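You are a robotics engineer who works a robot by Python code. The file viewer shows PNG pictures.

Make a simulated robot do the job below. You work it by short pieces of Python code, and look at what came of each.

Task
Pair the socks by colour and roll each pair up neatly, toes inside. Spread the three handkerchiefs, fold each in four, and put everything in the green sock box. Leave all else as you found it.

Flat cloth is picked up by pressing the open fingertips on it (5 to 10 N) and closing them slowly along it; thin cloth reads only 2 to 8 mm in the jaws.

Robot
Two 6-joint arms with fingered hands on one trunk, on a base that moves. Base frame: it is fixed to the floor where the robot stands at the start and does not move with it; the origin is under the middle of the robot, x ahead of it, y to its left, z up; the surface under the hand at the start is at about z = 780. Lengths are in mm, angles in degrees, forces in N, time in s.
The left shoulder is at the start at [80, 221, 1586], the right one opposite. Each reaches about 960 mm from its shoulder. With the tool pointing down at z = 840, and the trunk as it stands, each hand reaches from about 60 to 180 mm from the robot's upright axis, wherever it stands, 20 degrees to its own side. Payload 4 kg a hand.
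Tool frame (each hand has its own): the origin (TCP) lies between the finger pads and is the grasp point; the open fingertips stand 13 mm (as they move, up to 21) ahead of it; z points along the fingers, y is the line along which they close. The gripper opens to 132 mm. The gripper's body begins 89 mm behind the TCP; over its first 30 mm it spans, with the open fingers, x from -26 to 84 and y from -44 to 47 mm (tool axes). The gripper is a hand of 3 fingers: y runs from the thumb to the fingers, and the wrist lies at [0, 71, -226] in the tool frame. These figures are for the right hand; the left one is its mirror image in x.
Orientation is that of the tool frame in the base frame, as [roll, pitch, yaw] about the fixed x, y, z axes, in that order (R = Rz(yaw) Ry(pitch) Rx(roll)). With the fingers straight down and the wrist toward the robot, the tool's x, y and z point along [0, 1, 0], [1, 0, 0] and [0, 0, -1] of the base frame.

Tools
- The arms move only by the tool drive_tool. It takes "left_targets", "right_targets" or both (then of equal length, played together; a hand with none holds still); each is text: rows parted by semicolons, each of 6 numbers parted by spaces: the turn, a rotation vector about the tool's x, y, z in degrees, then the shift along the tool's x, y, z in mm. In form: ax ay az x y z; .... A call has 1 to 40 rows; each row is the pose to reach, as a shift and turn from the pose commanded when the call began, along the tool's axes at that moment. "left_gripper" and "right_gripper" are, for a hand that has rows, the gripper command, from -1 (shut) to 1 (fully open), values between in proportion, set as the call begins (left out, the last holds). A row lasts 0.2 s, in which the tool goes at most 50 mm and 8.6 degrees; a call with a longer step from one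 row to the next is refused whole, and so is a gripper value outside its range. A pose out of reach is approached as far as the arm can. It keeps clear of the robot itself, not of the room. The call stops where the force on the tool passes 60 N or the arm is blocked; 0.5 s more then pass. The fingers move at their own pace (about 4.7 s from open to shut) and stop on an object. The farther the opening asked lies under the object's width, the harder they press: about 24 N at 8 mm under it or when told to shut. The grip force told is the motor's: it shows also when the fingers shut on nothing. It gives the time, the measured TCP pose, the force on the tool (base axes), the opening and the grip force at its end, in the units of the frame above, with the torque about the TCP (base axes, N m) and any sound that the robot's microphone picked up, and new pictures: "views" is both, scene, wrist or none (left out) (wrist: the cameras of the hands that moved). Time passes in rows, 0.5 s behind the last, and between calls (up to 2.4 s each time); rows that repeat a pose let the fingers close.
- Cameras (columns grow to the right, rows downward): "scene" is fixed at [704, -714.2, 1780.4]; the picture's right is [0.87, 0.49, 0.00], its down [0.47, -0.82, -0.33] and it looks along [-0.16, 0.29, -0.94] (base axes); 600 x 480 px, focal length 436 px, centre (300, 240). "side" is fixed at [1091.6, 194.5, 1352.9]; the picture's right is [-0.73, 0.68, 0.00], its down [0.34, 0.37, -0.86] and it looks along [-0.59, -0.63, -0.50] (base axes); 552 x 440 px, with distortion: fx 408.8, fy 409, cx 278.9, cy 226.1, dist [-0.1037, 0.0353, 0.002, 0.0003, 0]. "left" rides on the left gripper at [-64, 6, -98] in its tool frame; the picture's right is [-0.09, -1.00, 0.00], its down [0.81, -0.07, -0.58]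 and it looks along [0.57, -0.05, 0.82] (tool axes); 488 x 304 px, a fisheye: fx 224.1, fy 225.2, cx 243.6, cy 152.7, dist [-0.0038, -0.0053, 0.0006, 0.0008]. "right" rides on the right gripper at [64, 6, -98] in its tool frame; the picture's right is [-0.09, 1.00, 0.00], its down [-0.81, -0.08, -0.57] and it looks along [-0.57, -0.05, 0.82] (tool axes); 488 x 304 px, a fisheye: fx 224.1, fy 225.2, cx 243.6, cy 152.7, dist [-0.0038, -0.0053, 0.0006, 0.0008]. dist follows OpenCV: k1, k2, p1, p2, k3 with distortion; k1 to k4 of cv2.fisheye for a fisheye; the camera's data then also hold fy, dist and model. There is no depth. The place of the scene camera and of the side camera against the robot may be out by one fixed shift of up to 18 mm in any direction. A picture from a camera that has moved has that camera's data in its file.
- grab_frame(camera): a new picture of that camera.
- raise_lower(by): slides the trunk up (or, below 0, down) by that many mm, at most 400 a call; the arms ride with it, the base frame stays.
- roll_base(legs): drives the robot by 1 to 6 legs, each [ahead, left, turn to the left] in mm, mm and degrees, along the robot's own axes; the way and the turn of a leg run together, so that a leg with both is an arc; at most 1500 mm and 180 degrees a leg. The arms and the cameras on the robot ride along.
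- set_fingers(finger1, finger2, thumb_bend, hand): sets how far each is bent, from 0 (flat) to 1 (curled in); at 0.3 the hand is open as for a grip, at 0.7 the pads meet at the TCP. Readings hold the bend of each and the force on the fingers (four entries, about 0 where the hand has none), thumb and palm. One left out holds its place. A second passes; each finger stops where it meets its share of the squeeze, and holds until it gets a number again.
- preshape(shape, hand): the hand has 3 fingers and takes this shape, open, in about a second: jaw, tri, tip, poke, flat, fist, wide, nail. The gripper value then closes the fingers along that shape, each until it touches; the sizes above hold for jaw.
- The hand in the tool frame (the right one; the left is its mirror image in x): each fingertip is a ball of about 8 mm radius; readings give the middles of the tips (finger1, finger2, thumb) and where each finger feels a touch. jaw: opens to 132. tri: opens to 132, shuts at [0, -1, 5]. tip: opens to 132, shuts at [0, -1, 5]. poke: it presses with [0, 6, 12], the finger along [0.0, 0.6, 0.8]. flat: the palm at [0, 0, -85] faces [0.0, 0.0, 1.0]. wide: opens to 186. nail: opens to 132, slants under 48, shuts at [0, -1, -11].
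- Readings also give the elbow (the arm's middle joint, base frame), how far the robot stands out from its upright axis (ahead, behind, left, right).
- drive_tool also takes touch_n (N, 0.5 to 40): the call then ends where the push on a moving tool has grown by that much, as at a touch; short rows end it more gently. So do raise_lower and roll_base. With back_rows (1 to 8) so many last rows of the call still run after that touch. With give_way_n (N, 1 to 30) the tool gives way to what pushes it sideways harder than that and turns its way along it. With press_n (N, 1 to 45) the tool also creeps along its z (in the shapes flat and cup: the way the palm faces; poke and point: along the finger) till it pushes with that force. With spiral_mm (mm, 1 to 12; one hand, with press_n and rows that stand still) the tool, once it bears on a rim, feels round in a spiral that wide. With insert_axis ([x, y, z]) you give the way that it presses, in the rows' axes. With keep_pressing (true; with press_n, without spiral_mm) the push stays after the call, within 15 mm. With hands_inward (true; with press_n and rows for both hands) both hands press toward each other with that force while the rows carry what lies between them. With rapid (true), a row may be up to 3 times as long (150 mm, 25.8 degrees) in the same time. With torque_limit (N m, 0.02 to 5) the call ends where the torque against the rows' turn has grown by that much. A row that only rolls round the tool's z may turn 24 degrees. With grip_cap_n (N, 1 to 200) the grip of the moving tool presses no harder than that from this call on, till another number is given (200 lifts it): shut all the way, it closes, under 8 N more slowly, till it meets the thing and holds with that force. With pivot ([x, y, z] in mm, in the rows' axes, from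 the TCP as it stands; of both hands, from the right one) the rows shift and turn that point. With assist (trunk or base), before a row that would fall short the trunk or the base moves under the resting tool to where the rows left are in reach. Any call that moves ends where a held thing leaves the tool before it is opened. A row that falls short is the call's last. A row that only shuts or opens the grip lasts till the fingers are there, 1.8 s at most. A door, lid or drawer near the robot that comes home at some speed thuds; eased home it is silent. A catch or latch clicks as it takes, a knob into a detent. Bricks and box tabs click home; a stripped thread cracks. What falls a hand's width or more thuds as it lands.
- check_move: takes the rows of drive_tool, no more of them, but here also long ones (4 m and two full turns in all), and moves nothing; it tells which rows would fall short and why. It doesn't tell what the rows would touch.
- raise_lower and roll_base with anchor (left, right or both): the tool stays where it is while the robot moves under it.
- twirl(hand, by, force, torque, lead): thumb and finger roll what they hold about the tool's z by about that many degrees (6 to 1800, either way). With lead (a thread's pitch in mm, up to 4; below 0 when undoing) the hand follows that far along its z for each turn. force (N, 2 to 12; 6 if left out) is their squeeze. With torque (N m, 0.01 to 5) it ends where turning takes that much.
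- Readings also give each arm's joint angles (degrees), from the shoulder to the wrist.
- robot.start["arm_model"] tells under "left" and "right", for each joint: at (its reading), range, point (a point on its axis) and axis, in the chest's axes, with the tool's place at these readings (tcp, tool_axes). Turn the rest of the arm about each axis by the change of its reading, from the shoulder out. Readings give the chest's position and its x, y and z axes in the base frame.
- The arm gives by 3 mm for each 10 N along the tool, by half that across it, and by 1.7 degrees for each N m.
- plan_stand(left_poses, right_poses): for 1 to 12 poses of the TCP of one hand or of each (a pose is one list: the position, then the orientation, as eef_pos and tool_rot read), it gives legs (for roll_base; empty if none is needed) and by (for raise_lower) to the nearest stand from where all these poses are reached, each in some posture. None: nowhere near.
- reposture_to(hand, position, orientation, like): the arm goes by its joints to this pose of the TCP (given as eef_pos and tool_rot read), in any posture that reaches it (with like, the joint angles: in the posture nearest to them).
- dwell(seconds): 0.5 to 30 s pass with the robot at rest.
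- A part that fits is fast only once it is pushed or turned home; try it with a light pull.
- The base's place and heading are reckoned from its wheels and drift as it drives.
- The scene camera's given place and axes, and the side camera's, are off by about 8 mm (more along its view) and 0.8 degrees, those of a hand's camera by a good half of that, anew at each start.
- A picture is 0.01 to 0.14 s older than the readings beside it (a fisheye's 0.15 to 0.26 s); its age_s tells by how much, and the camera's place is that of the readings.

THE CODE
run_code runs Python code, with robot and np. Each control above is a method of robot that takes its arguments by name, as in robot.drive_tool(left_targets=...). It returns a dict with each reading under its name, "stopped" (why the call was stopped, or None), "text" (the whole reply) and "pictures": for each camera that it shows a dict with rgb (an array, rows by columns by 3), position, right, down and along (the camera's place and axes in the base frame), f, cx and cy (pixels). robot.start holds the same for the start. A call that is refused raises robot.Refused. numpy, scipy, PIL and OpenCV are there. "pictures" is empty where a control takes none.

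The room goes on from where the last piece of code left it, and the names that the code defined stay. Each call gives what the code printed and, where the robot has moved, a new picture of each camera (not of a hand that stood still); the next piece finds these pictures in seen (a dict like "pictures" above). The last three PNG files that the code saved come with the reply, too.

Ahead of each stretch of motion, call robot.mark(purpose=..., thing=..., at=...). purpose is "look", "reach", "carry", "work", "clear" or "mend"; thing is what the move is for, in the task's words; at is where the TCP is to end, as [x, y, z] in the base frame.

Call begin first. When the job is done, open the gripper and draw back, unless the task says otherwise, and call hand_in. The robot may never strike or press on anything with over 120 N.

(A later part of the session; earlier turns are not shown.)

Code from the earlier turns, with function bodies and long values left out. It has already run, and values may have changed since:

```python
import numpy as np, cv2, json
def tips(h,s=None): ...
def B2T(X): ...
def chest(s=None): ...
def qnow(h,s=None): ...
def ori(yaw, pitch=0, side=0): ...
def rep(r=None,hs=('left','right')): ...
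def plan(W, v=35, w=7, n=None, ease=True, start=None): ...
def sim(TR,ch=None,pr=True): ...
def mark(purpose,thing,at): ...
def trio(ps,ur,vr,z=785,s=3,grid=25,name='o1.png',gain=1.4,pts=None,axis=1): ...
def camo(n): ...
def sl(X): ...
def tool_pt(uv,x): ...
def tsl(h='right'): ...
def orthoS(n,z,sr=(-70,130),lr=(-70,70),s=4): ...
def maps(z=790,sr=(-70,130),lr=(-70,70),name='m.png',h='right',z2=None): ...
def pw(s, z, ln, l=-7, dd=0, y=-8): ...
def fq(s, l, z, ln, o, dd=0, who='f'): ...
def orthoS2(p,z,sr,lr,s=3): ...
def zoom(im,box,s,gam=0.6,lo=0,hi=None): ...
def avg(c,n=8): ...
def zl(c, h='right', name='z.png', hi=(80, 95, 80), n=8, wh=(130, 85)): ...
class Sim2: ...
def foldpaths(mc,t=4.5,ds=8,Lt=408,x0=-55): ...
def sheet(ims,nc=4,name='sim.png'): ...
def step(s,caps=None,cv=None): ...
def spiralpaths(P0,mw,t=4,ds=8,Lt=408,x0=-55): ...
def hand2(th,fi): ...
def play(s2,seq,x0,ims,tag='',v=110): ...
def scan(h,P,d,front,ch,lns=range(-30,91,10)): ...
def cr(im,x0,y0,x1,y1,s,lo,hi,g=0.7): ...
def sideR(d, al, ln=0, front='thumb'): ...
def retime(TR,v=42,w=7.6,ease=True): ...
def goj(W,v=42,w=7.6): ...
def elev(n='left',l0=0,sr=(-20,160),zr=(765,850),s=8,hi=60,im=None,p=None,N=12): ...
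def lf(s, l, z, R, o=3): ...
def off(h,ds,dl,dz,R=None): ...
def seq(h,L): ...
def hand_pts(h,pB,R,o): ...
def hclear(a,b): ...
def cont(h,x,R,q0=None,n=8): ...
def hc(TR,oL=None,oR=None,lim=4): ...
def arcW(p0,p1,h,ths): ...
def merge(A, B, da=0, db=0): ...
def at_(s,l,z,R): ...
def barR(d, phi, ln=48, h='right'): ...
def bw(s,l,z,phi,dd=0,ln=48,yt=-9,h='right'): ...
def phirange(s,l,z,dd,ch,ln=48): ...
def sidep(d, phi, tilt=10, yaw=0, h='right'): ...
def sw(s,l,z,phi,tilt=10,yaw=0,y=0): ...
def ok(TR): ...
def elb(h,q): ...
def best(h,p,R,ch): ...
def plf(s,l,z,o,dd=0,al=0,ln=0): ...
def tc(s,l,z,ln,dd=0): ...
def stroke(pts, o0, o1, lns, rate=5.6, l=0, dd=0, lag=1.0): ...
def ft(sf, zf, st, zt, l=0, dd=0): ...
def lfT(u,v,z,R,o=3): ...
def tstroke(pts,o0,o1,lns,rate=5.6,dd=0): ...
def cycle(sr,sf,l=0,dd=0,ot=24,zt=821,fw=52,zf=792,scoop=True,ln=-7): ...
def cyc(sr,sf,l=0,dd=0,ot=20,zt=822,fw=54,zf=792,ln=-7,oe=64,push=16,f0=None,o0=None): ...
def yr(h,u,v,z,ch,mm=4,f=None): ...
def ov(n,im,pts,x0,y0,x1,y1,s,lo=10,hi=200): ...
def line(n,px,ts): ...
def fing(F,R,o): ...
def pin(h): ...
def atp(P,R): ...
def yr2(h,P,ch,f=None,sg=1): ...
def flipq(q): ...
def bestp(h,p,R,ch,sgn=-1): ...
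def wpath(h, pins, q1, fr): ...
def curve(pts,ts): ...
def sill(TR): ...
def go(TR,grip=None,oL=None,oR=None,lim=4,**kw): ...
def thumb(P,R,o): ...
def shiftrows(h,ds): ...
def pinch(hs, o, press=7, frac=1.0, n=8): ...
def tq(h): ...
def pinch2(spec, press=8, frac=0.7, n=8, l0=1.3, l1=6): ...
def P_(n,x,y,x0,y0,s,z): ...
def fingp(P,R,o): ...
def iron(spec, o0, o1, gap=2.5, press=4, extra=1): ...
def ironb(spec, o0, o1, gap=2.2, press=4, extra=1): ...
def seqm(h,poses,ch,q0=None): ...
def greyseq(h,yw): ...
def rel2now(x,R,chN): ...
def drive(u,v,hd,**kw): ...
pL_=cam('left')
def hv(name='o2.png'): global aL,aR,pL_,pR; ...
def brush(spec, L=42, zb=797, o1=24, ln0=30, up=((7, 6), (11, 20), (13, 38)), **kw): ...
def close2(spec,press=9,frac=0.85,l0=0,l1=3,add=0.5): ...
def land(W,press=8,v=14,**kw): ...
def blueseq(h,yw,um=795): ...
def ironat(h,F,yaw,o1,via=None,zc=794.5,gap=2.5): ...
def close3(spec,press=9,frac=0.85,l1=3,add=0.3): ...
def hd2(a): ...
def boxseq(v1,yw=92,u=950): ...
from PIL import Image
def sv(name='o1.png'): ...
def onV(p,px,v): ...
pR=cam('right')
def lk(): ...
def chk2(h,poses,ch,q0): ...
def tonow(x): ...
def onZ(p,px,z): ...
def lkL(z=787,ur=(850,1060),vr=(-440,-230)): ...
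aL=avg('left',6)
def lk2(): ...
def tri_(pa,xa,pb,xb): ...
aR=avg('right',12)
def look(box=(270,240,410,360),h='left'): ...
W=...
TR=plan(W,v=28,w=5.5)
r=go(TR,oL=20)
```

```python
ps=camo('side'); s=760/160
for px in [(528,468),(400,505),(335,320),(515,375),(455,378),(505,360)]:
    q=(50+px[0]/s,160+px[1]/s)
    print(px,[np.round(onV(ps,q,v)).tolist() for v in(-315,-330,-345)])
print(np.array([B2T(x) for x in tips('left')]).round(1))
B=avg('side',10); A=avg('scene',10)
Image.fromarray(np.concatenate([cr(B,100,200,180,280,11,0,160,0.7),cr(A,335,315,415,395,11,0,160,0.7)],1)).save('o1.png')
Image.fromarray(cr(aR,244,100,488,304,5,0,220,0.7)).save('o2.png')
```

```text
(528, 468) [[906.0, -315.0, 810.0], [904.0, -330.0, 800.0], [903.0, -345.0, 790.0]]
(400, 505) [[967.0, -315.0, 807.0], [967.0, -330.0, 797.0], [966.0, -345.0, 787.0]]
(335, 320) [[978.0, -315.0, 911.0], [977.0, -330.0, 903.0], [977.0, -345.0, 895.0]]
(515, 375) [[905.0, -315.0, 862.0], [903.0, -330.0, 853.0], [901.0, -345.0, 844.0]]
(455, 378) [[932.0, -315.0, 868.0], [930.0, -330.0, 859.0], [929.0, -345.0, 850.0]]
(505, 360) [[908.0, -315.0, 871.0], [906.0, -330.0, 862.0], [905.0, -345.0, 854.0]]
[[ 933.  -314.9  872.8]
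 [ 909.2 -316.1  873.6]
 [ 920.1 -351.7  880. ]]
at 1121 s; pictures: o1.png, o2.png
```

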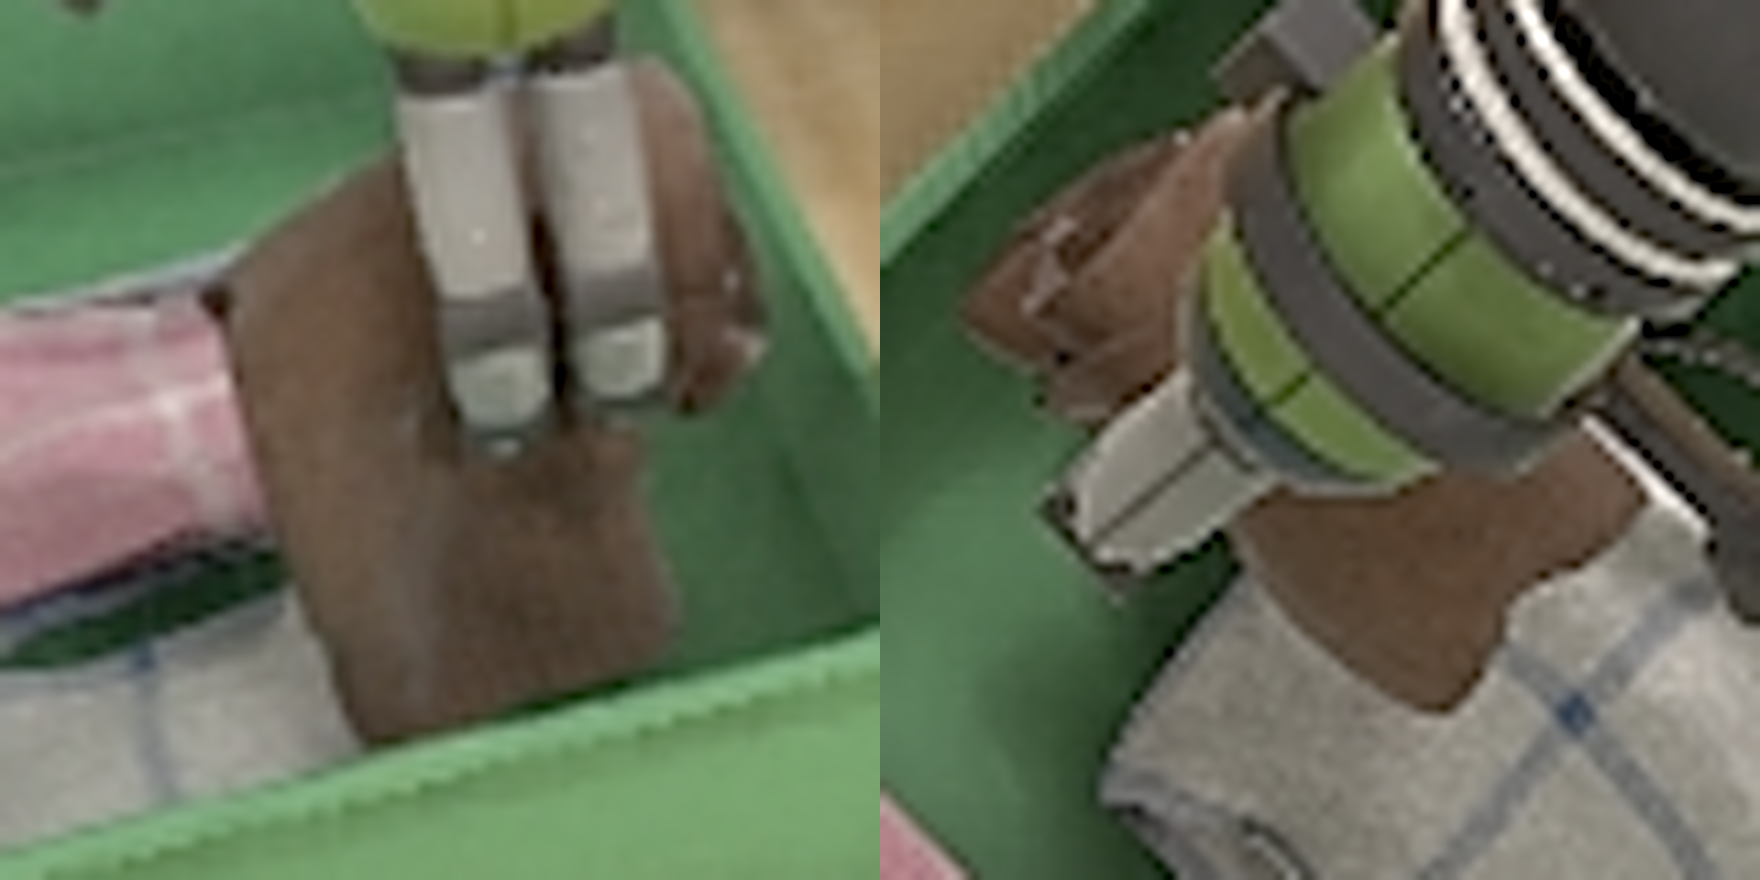

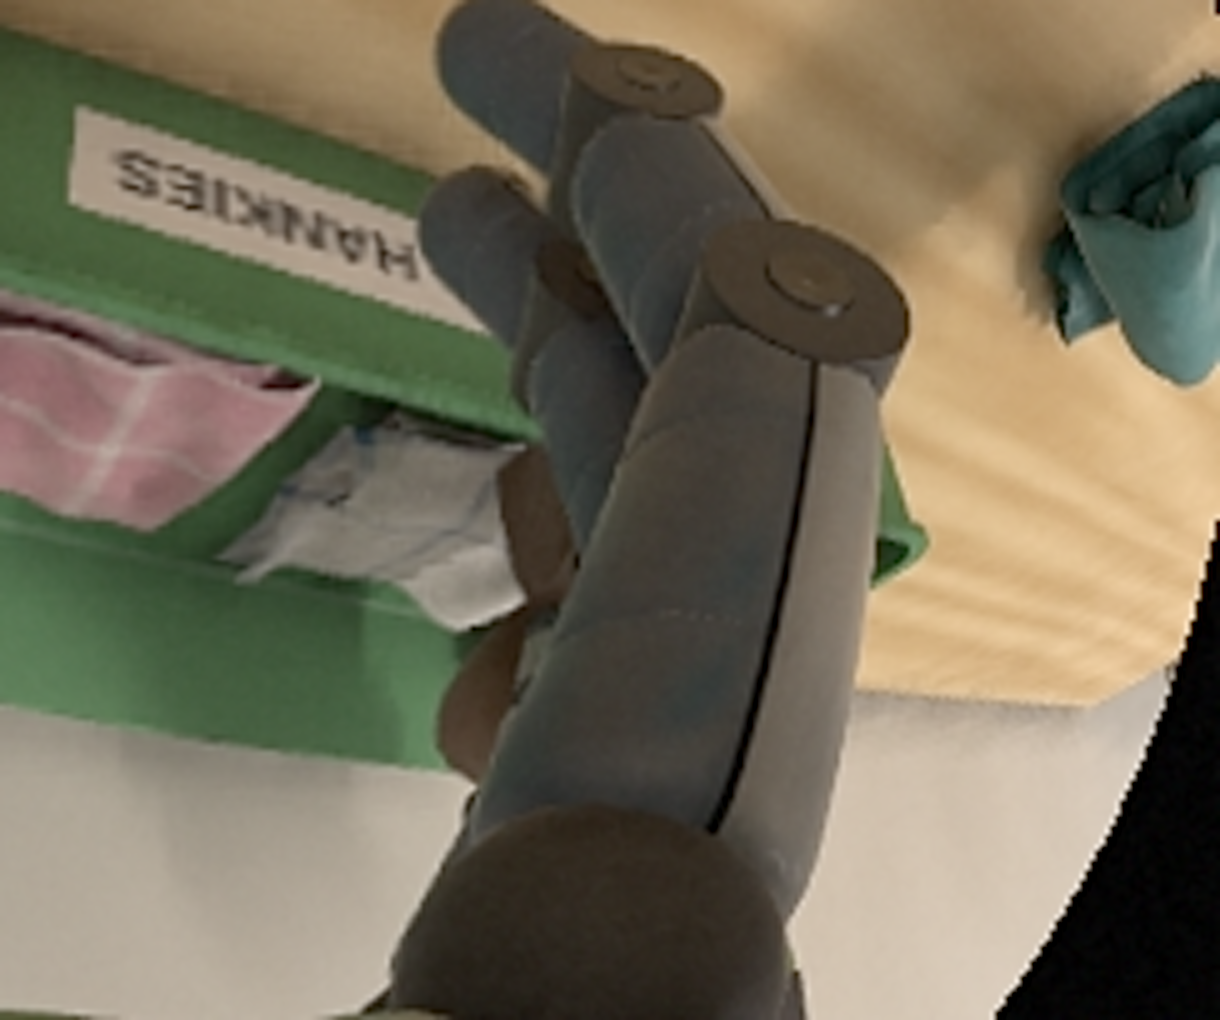

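```python
mark('carry','brown sock roll',(912,-328,807))
R=ori(88,-9,0)
W={'left':[((916,-366,888),R),((912,-386,874),R),((912,-378,856),R),((912,-360,833),R),((912,-340,816),ori(88,-8,0)),((912,-328,808),ori(88,-7,0))]}
TR=plan(W,v=13)
r=go(TR,oL=20); rep(r,['left'])
print(np.array([B2T(x) for x in tips('left')]).round(1))
look((50,180,210,320))
trio([dict(pL_,rgb=aL),dict(camo('scene'),rgb=avg('scene'))],(830,1110),(-470,-200),z=800,s=3.2,grid=25,name='o1.png',gain=1.8)
```

```text
hand gap [165, 159, 151, 144, 135, 132, 133, 136, 141, 146, 152, 159, 165, 168] lowest 791
sim left 14 rows, err 0.2 margins [ 99.  82.  61. 115.  20.  65.] end [ -2.  16.  76.  47. -88.  96.]
arm clearance 216
  > left joints allow a turn about the tool's z of: [50.0, -70.0]
left T [ 911.7 -327.9  807.7] yaw 88 z [ 0.   -0.13 -0.99] F [-0.6  1.4  0.1] open 18.8 grip 1.0 tips [[-12.1, 19.3, 5.1], [11.7, 17.2, 4.7], [-0.4, -18.6, 3.8]] ff [0.1, 0.1, 0.0, 0.0, 0.1, 0.0] q [ -2.  16.  77.  47. -88.  96.]
t 1123.8 chest [ 334. -377. 1394.] [209.8, -451.9, -22.8]
[[ 924.5 -309.9  800.3]
 [ 900.6 -311.1  800.8]
 [ 911.4 -346.9  806.3]]
at 1124 s; pictures: scene, left, side, o2.png, o1.png
```

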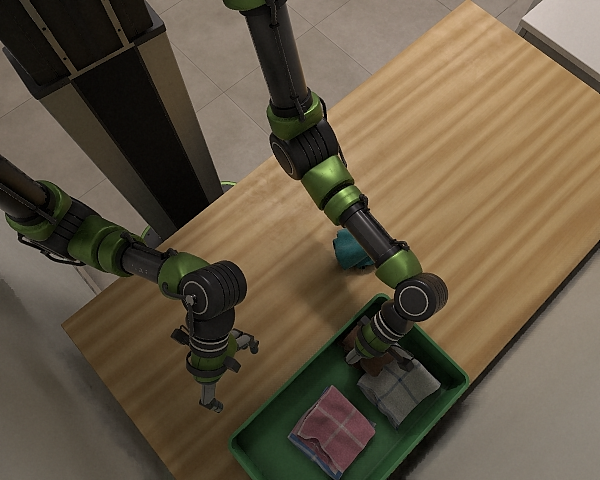

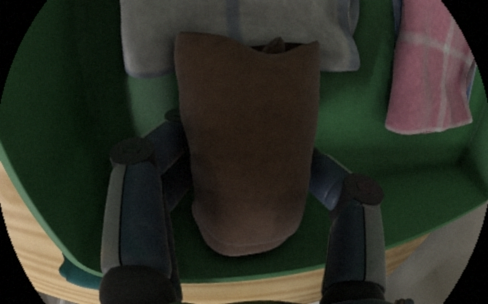

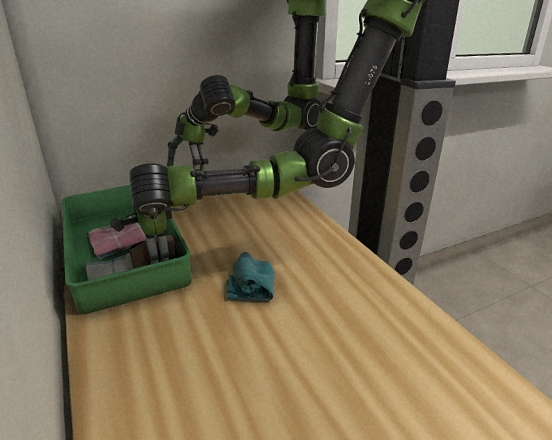

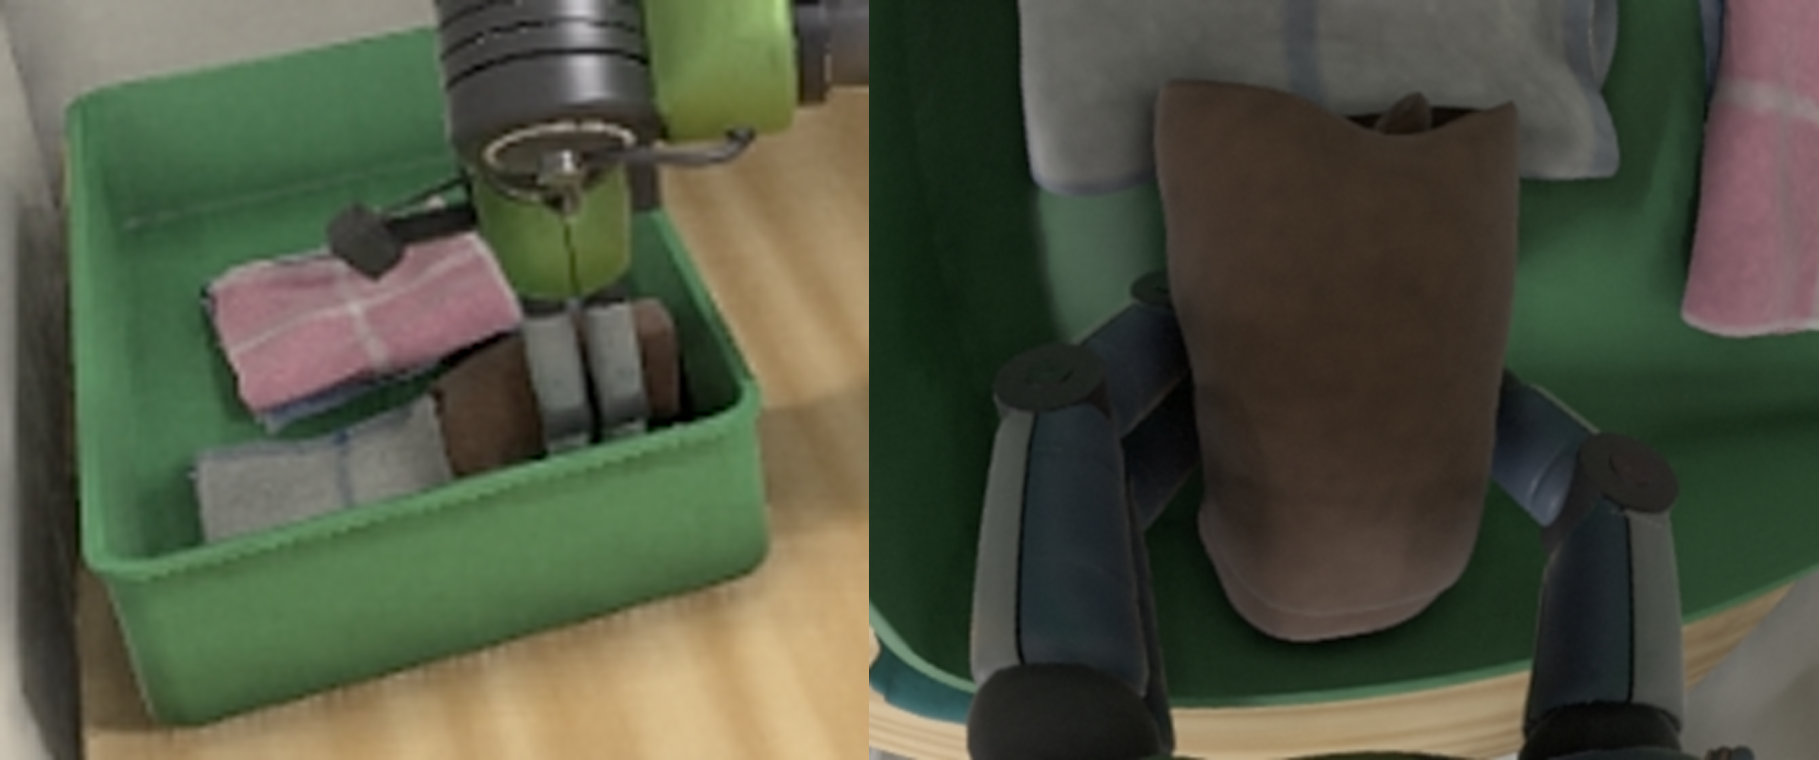

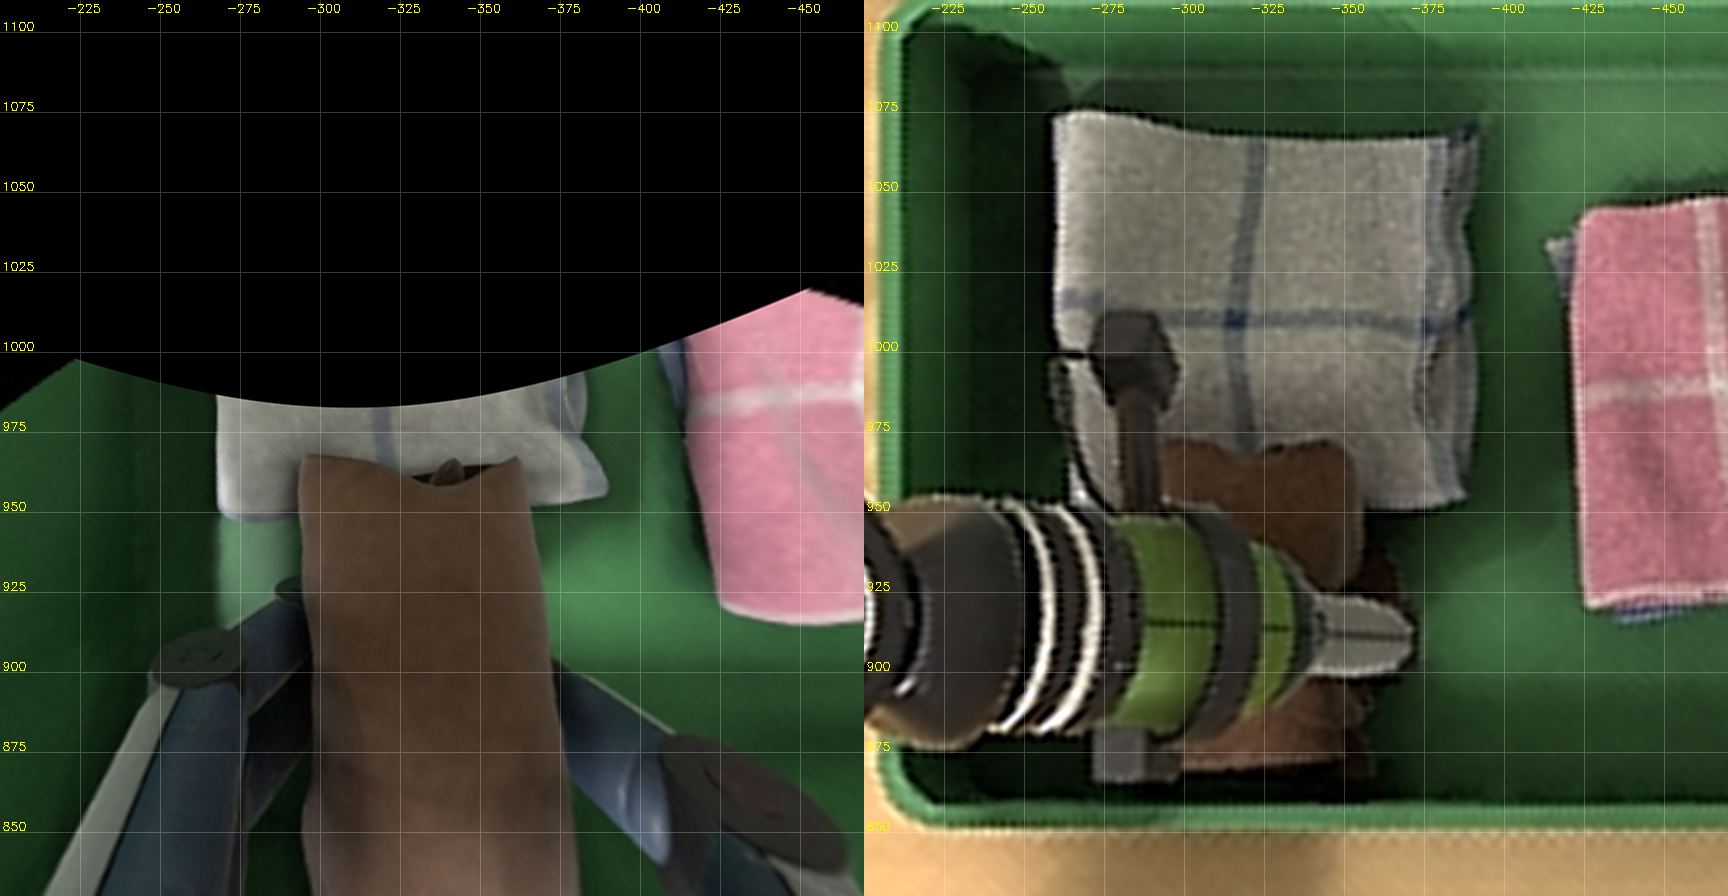

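```python
mark('clear','brown sock roll',(912,-334,900))
TR=plan({'left':[((912,-334,810),ori(88,-3,0))]},n=14,ease=False)
r=go(TR,grip={'left':100},oL=100); rep(r,['left'])
print(np.array([B2T(x) for x in tips('left')]).round(1))
look((50,180,210,320))
```

```text
hand gap [154, 153, 153, 153, 152, 152, 152, 151, 151, 151, 151, 150, 150, 150] lowest 786
sim left 14 rows, err 0.0 margins [103.  82.  70. 117.  28.  73.] end [ -4.  17.  77.  42. -87.  99.]
arm clearance 260
  > left joints allow a turn about the tool's z of: [50.0, -60.0]
left T [ 911.9 -334.3  809.9] yaw 88 z [-0.01 -0.05 -1.  ] F [ 0.   1.6 -0.5] open 98.3 grip 0.0 tips [[-12.4, 58.6, 4.8], [12.5, 57.9, 5.2], [0.2, -58.7, 4.5]] ff [0.1, 0.1, 0.0, 0.0, 0.1, 0.0] q [ -4.  17.  78.  42. -88.  99.]
t 1127.2 chest [ 334. -377. 1394.] [209.8, -451.9, -22.8]
[[ 926.3 -276.4  802.2]
 [ 901.4 -276.3  801.9]
 [ 909.7 -393.1  808.3]]
at 1127 s; pictures: scene, left, side, o2.png
```

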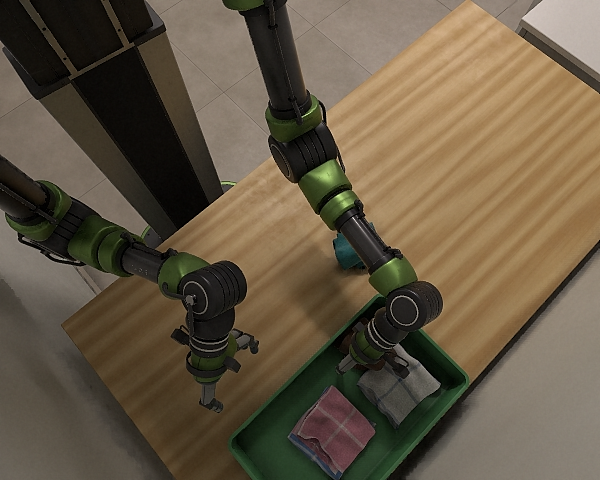

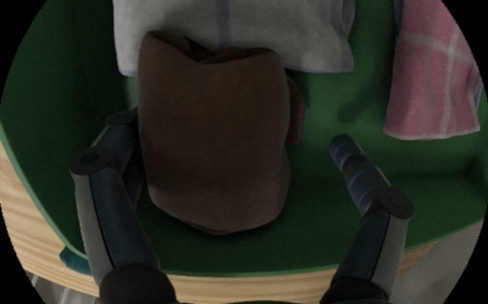

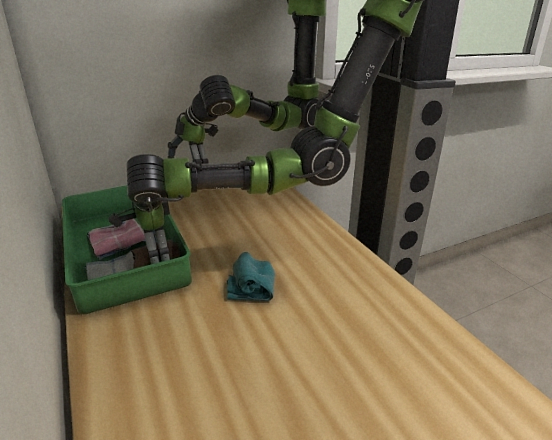

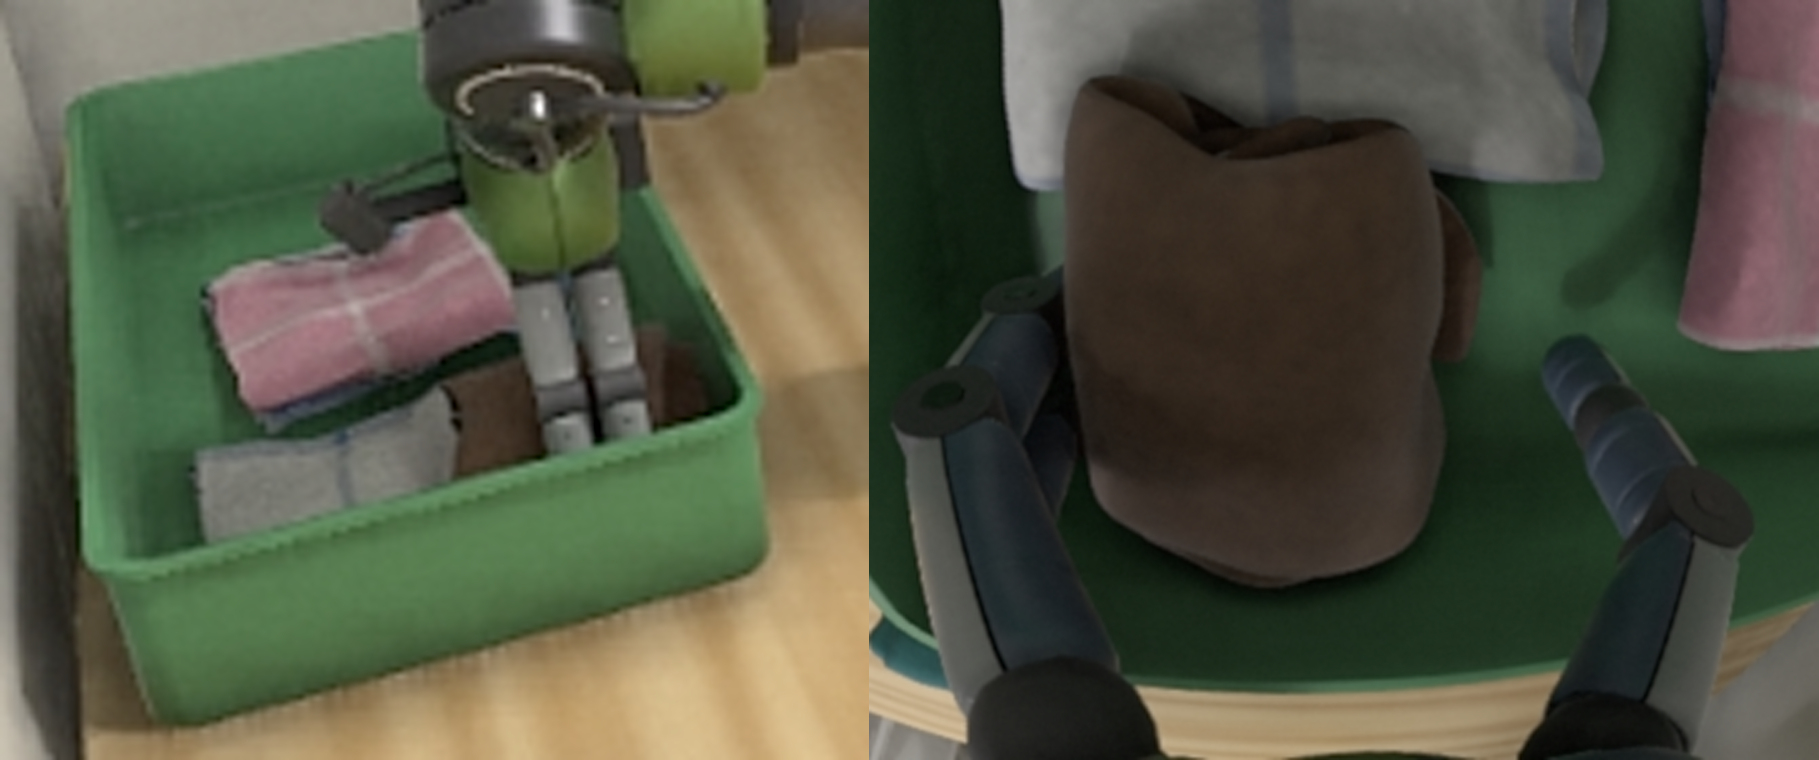

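```python
W={'left':[((912,-328,818),ori(88,-2,0)),((912,-326,850),ori(88,-2,0)),((912,-322,890),ori(88,-3,0))]}
r=go(plan(W,v=13),oL=100); rep(r,['left'])
look((50,180,210,320))
trio([dict(pL_,rgb=aL),dict(camo('scene'),rgb=avg('scene'))],(830,1110),(-470,-200),z=805,s=3.2,grid=25,name='o1.png',gain=2.0)
```

```text
hand gap [151, 150, 149, 147, 147, 148, 150, 151, 152] lowest 797
sim left 9 rows, err 0.2 margins [103.  83.  57. 121.  17.  65.] end [ -3.  17.  90.  43. -98. 107.]
arm clearance 262
  > left joints allow a turn about the tool's z of: [30.0, -60.0]
left T [ 911.9 -322.   889.2] yaw 88 z [-0.   -0.06 -1.  ] F [-0.8  1.7 -0.9] open 98.3 grip 0.1 tips [[-12.4, 58.6, 4.8], [12.5, 57.9, 5.2], [0.2, -58.7, 4.5]] ff [0.0, 0.0, 0.0, 0.0, 0.0, 0.0] q [ -3.  17.  90.  43. -98. 107.]
t 1129.3 chest [ 334. -377. 1394.] [209.8, -451.9, -22.8]
at 1130 s; pictures: scene, left, side, o2.png, o1.png
```

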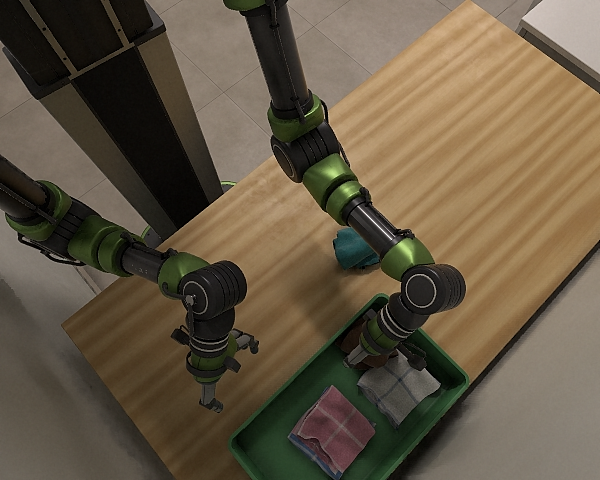

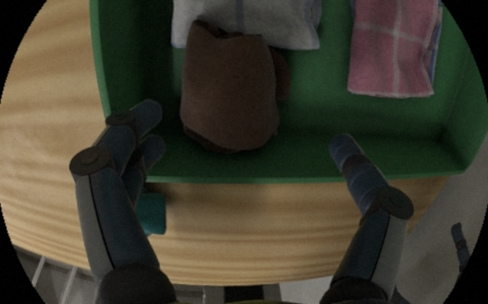

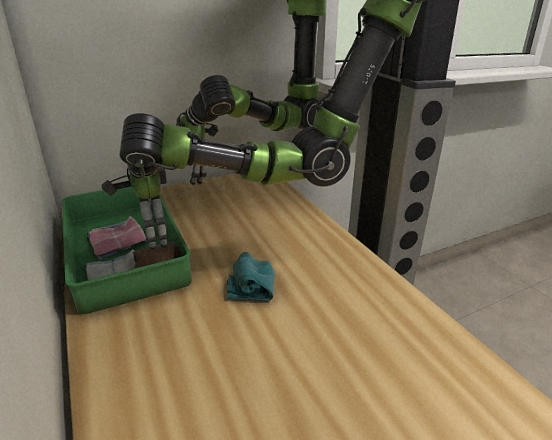

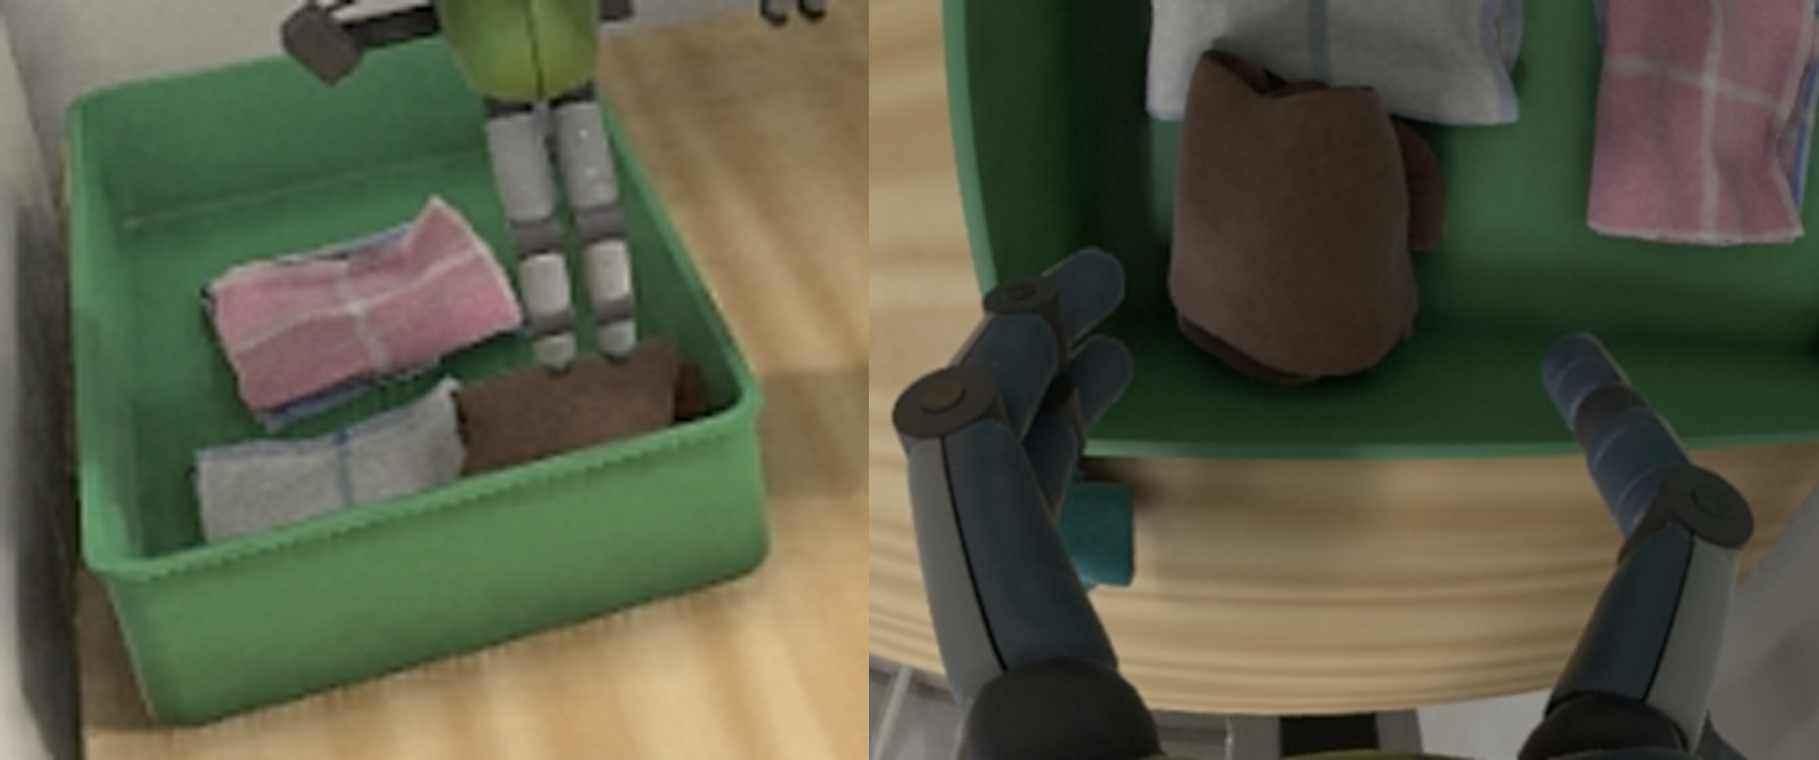

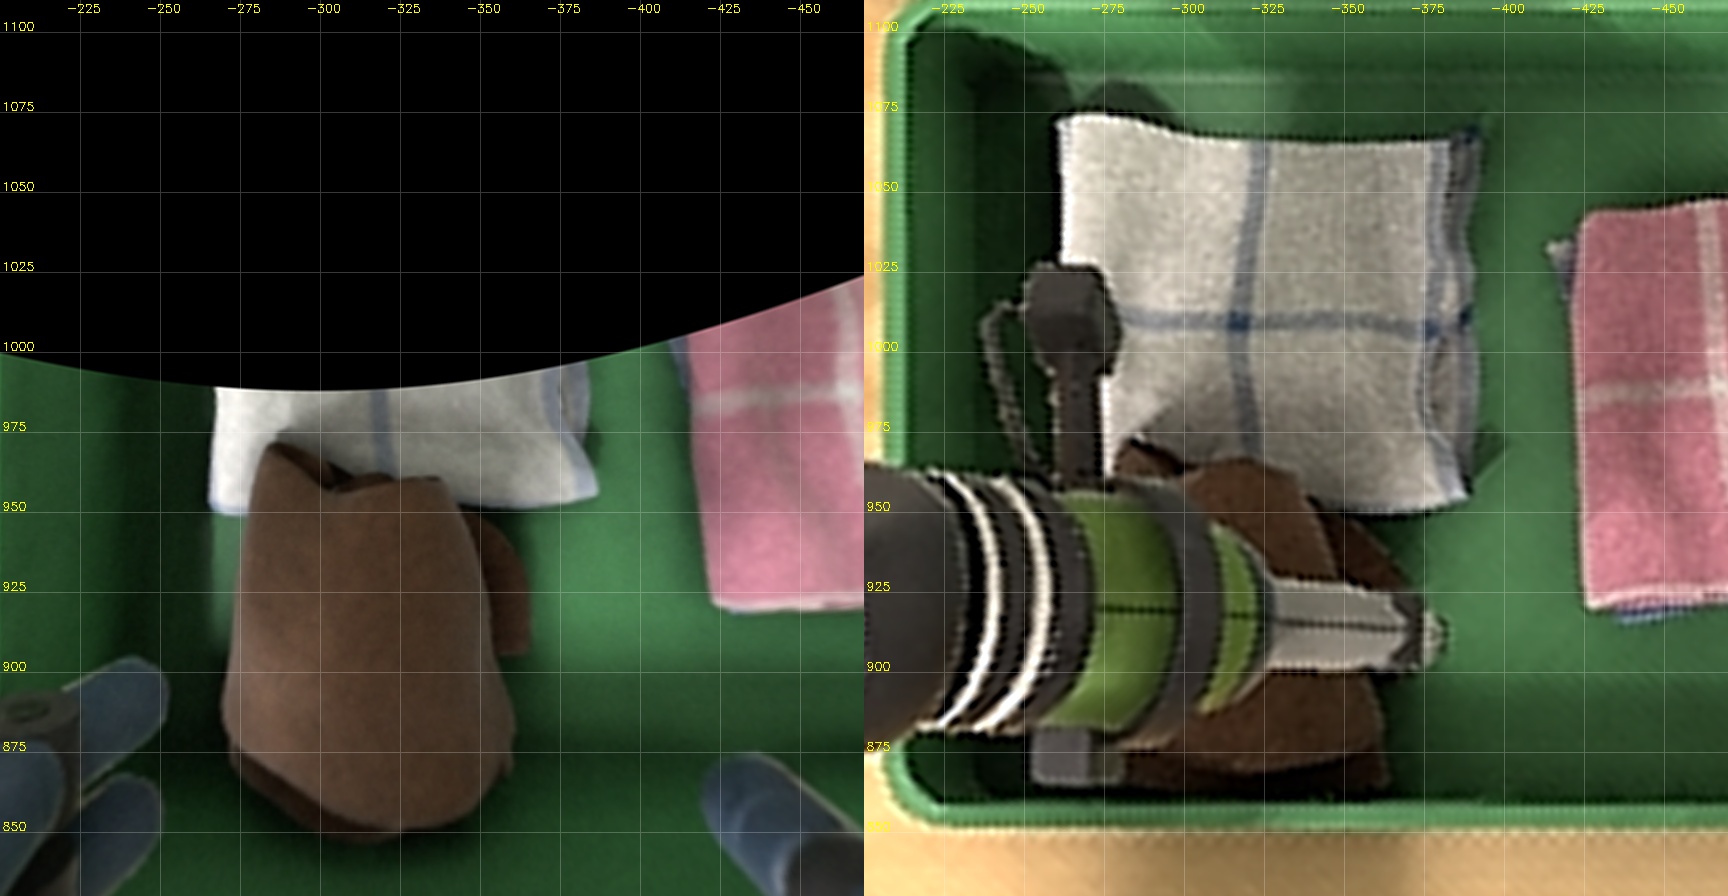

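```python
W={'left':[((900,-290,925),ori(92,-5,0)),((850,-130,950),ori(108,-8,0)),((780,40,950),ori(125,-8,0)),((750,110,950),ori(130,-8,0))],
   'right':[((780,-548,915),ori(114,-8,-13)),((765,-470,925),ori(130,-8,-8)),((748,-300,920),ori(152,-5,-2)),((742,-190,905),ori(162,-3,0))]}
TR=plan(W,v=38,w=7)
sim(TR); hc(TR,100,130); print(sill(TR)); print(ok(TR))
print(chk2('right',[((742,-185,800),ori(162,-4,0)),((742,-185,800),ori(162,-9,0)),((742,-185,905),ori(162,-9,0)),((820,-350,935),ori(165,-9,0)),((950,-520,935),ori(168,-9,0)),((1010,-595,890),ori(170,-9,0)),((1010,-595,890),ori(175,-9,0)),((955,-595,808),ori(170,-9,0)),((955,-595,808),ori(176,-9,0))],chest(),qnow('right')))
trio([dict(camo('scene'),rgb=avg('scene')),dict(camo('side'),rgb=avg('side'))],(650,850),(-290,-90),z=810,s=4,grid=25,name='o1.png',gain=1.6)
```

```text
sim left 17 rows, err 20.3 margins [ 46.  73.  34. 109.   0.  58.] end [  61.   12.  107.   55. -115.  104.]
sim right 17 rows, err 0.2 margins [ 43.  61.  27. 116.  16.  58.] end [ -64.   23.   84.  -41.  -93. -112.]
arm clearance 193
hand gap [156, 165, 179, 193, 208, 222, 235, 246, 253, 257, 257, 254, 247, 237, 224, 211, 203] lowest 884
73
left hand would fall short: row 12, 13, 14, 15, 16, 17 (row 12: joint 5 at its end (1 is at the shoulder); short by 12.0 mm and 1.0 degrees; the last pose is in reach with the trunk moved by 50.0 mm; with assist the robot looks for a place from which the rows are in reach)
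left fingertips at the last pose, as now bent (base frame): [[740.0, -53.0, 939.0], [718.0, -63.0, 939.0], [775.0, -164.0, 956.0]]
right fingertips at the last pose, as now bent (base frame): [[603.0, -372.0, 896.0], [617.0, -353.0, 896.0], [705.0, -428.0, 903.0]]
False
[(0, 35, [155, -57, -330]), (0, 35, [148, -57, -332]), (0, 23, [148, -56, -332]), (0, 31, [153, -140, -360]), (0, 16, [213, -173, -348]), (0, 7, [254, -192, -331]), (0, 0, [253, -195, -332]), (0, 10, [197, -200, -356]), (0, 0, [196, -203, -357])]
at 1130 s; pictures: scene, side, o1.png
```

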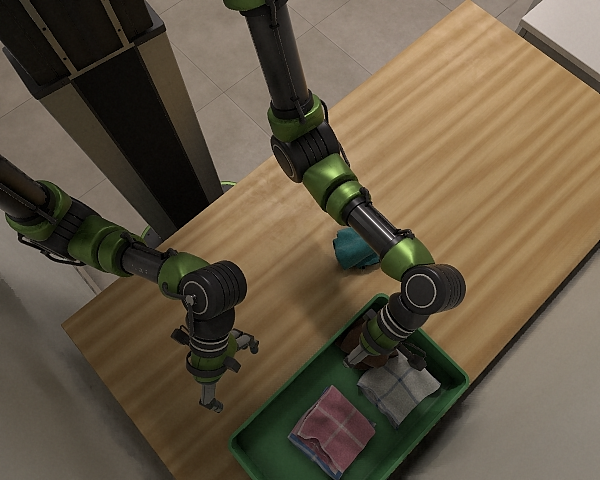

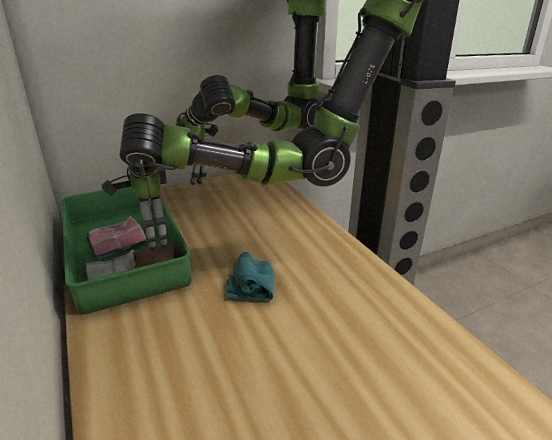

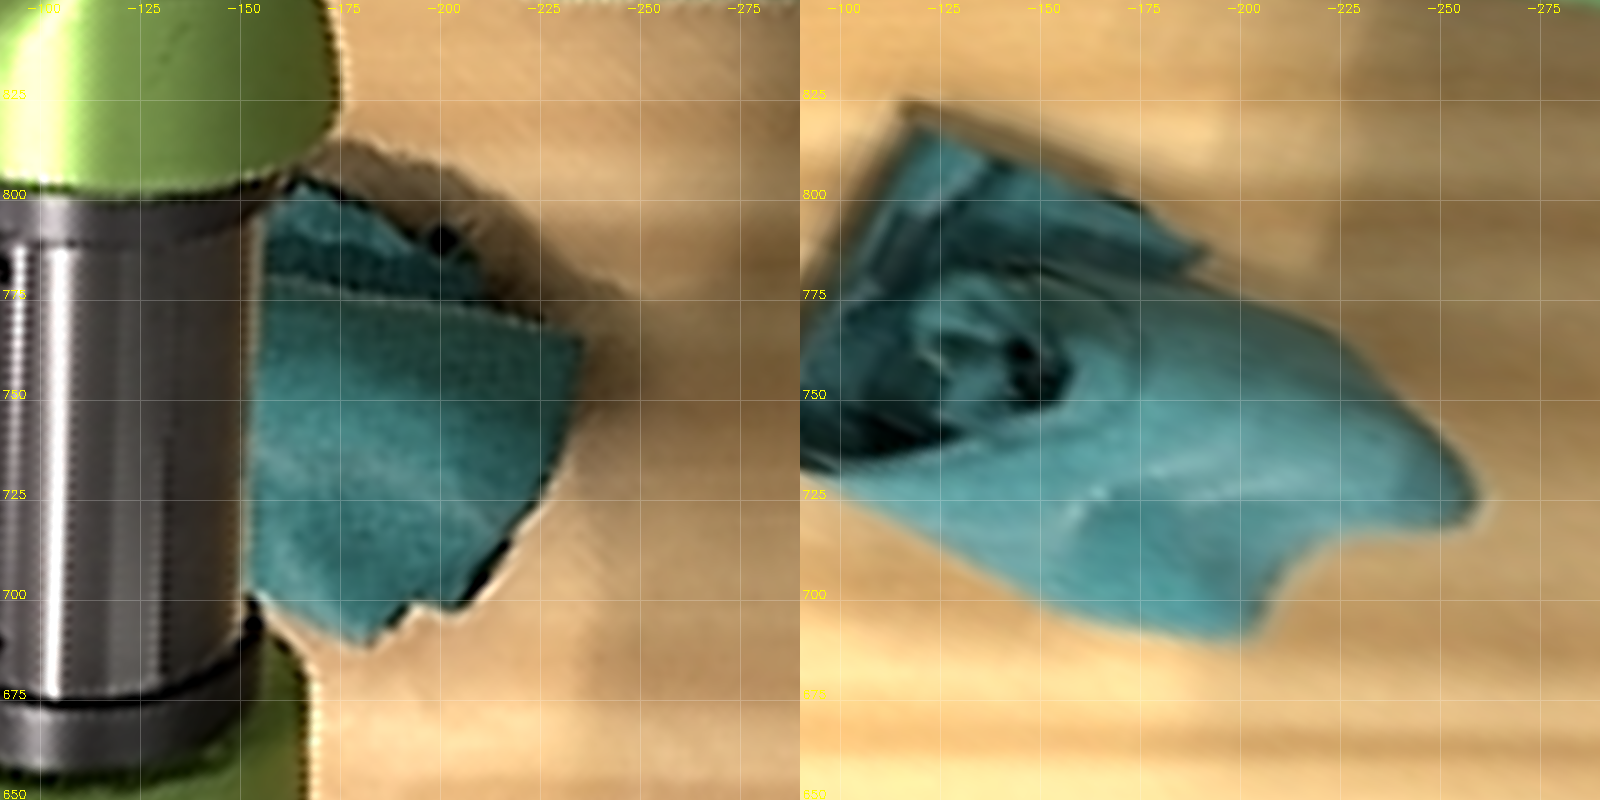

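```python
W={'left':[((900,-290,922),ori(94,-6,0)),((850,-130,935),ori(118,-10,0)),((770,40,920),ori(145,-10,0)),((730,110,905),ori(155,-10,0))],
   'right':[((780,-548,915),ori(114,-8,-13)),((765,-470,925),ori(130,-8,-8)),((748,-300,920),ori(152,-5,-2)),((742,-182,905),ori(161,-3,0))]}
TR=plan(W,v=38,w=7)
mark('reach','teal sock roll',(742,-182,905))
r=go(TR,grip={'right':130},oL=100,oR=130); rep(r)
look((190,200,330,330),'right')
trio([dict(pR,rgb=aR),dict(camo('side'),rgb=avg('side'))],(650,850),(-290,-90),z=800,s=4,grid=25,name='o1.png',gain=1.6)
```

```text
sill gap 73
hand gap [157, 168, 184, 200, 216, 231, 246, 258, 266, 264, 258, 250, 240, 228, 213, 199, 190] lowest 880
sim left 17 rows, err 0.1 margins [ 43.  66.  31. 113.  13.  56.] end [ 64.   1. 111.  50. -99. 112.]
sim right 17 rows, err 0.2 margins [ 43.  61.  27. 116.  16.  59.] end [ -64.   24.   82.  -42.  -93. -110.]
arm clearance 194
  > left joints allow a turn about the tool's z of: [20.0, -60.0]
  > right joints allow a turn about the tool's z of: [40.0, -60.0]
left T [731.6 111.5 906.3] yaw 155 z [ 0.16 -0.08 -0.98] F [-0.8  1.2 -1. ] open 98.3 grip 0.0 tips [[-12.4, 58.6, 4.8], [12.5, 57.9, 5.2], [0.2, -58.7, 4.5]] ff [0.0, 0.0, 0.0, 0.1, 0.0, 0.0] q [  64.    2.  111.   51. -100.  112.]
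right T [ 742.8 -181.4  905.1] yaw 161 z [ 0.05 -0.02 -1.  ] F [0.2 0.9 0.4] open 129.4 grip 0.0 tips [[11.5, 73.8, 4.9], [-10.8, 72.4, 4.8], [0.2, -73.8, 3.6]] ff [0.1, 0.0, 0.0, 0.1, 0.0, 0.0] q [ -64.   24.   82.  -42.  -94. -110.]
t 1133.9 chest [ 333. -374. 1394.] [209.8, -451.9, -22.8]
at 1134 s; pictures: scene, right, left, side, o2.png, o1.png
```

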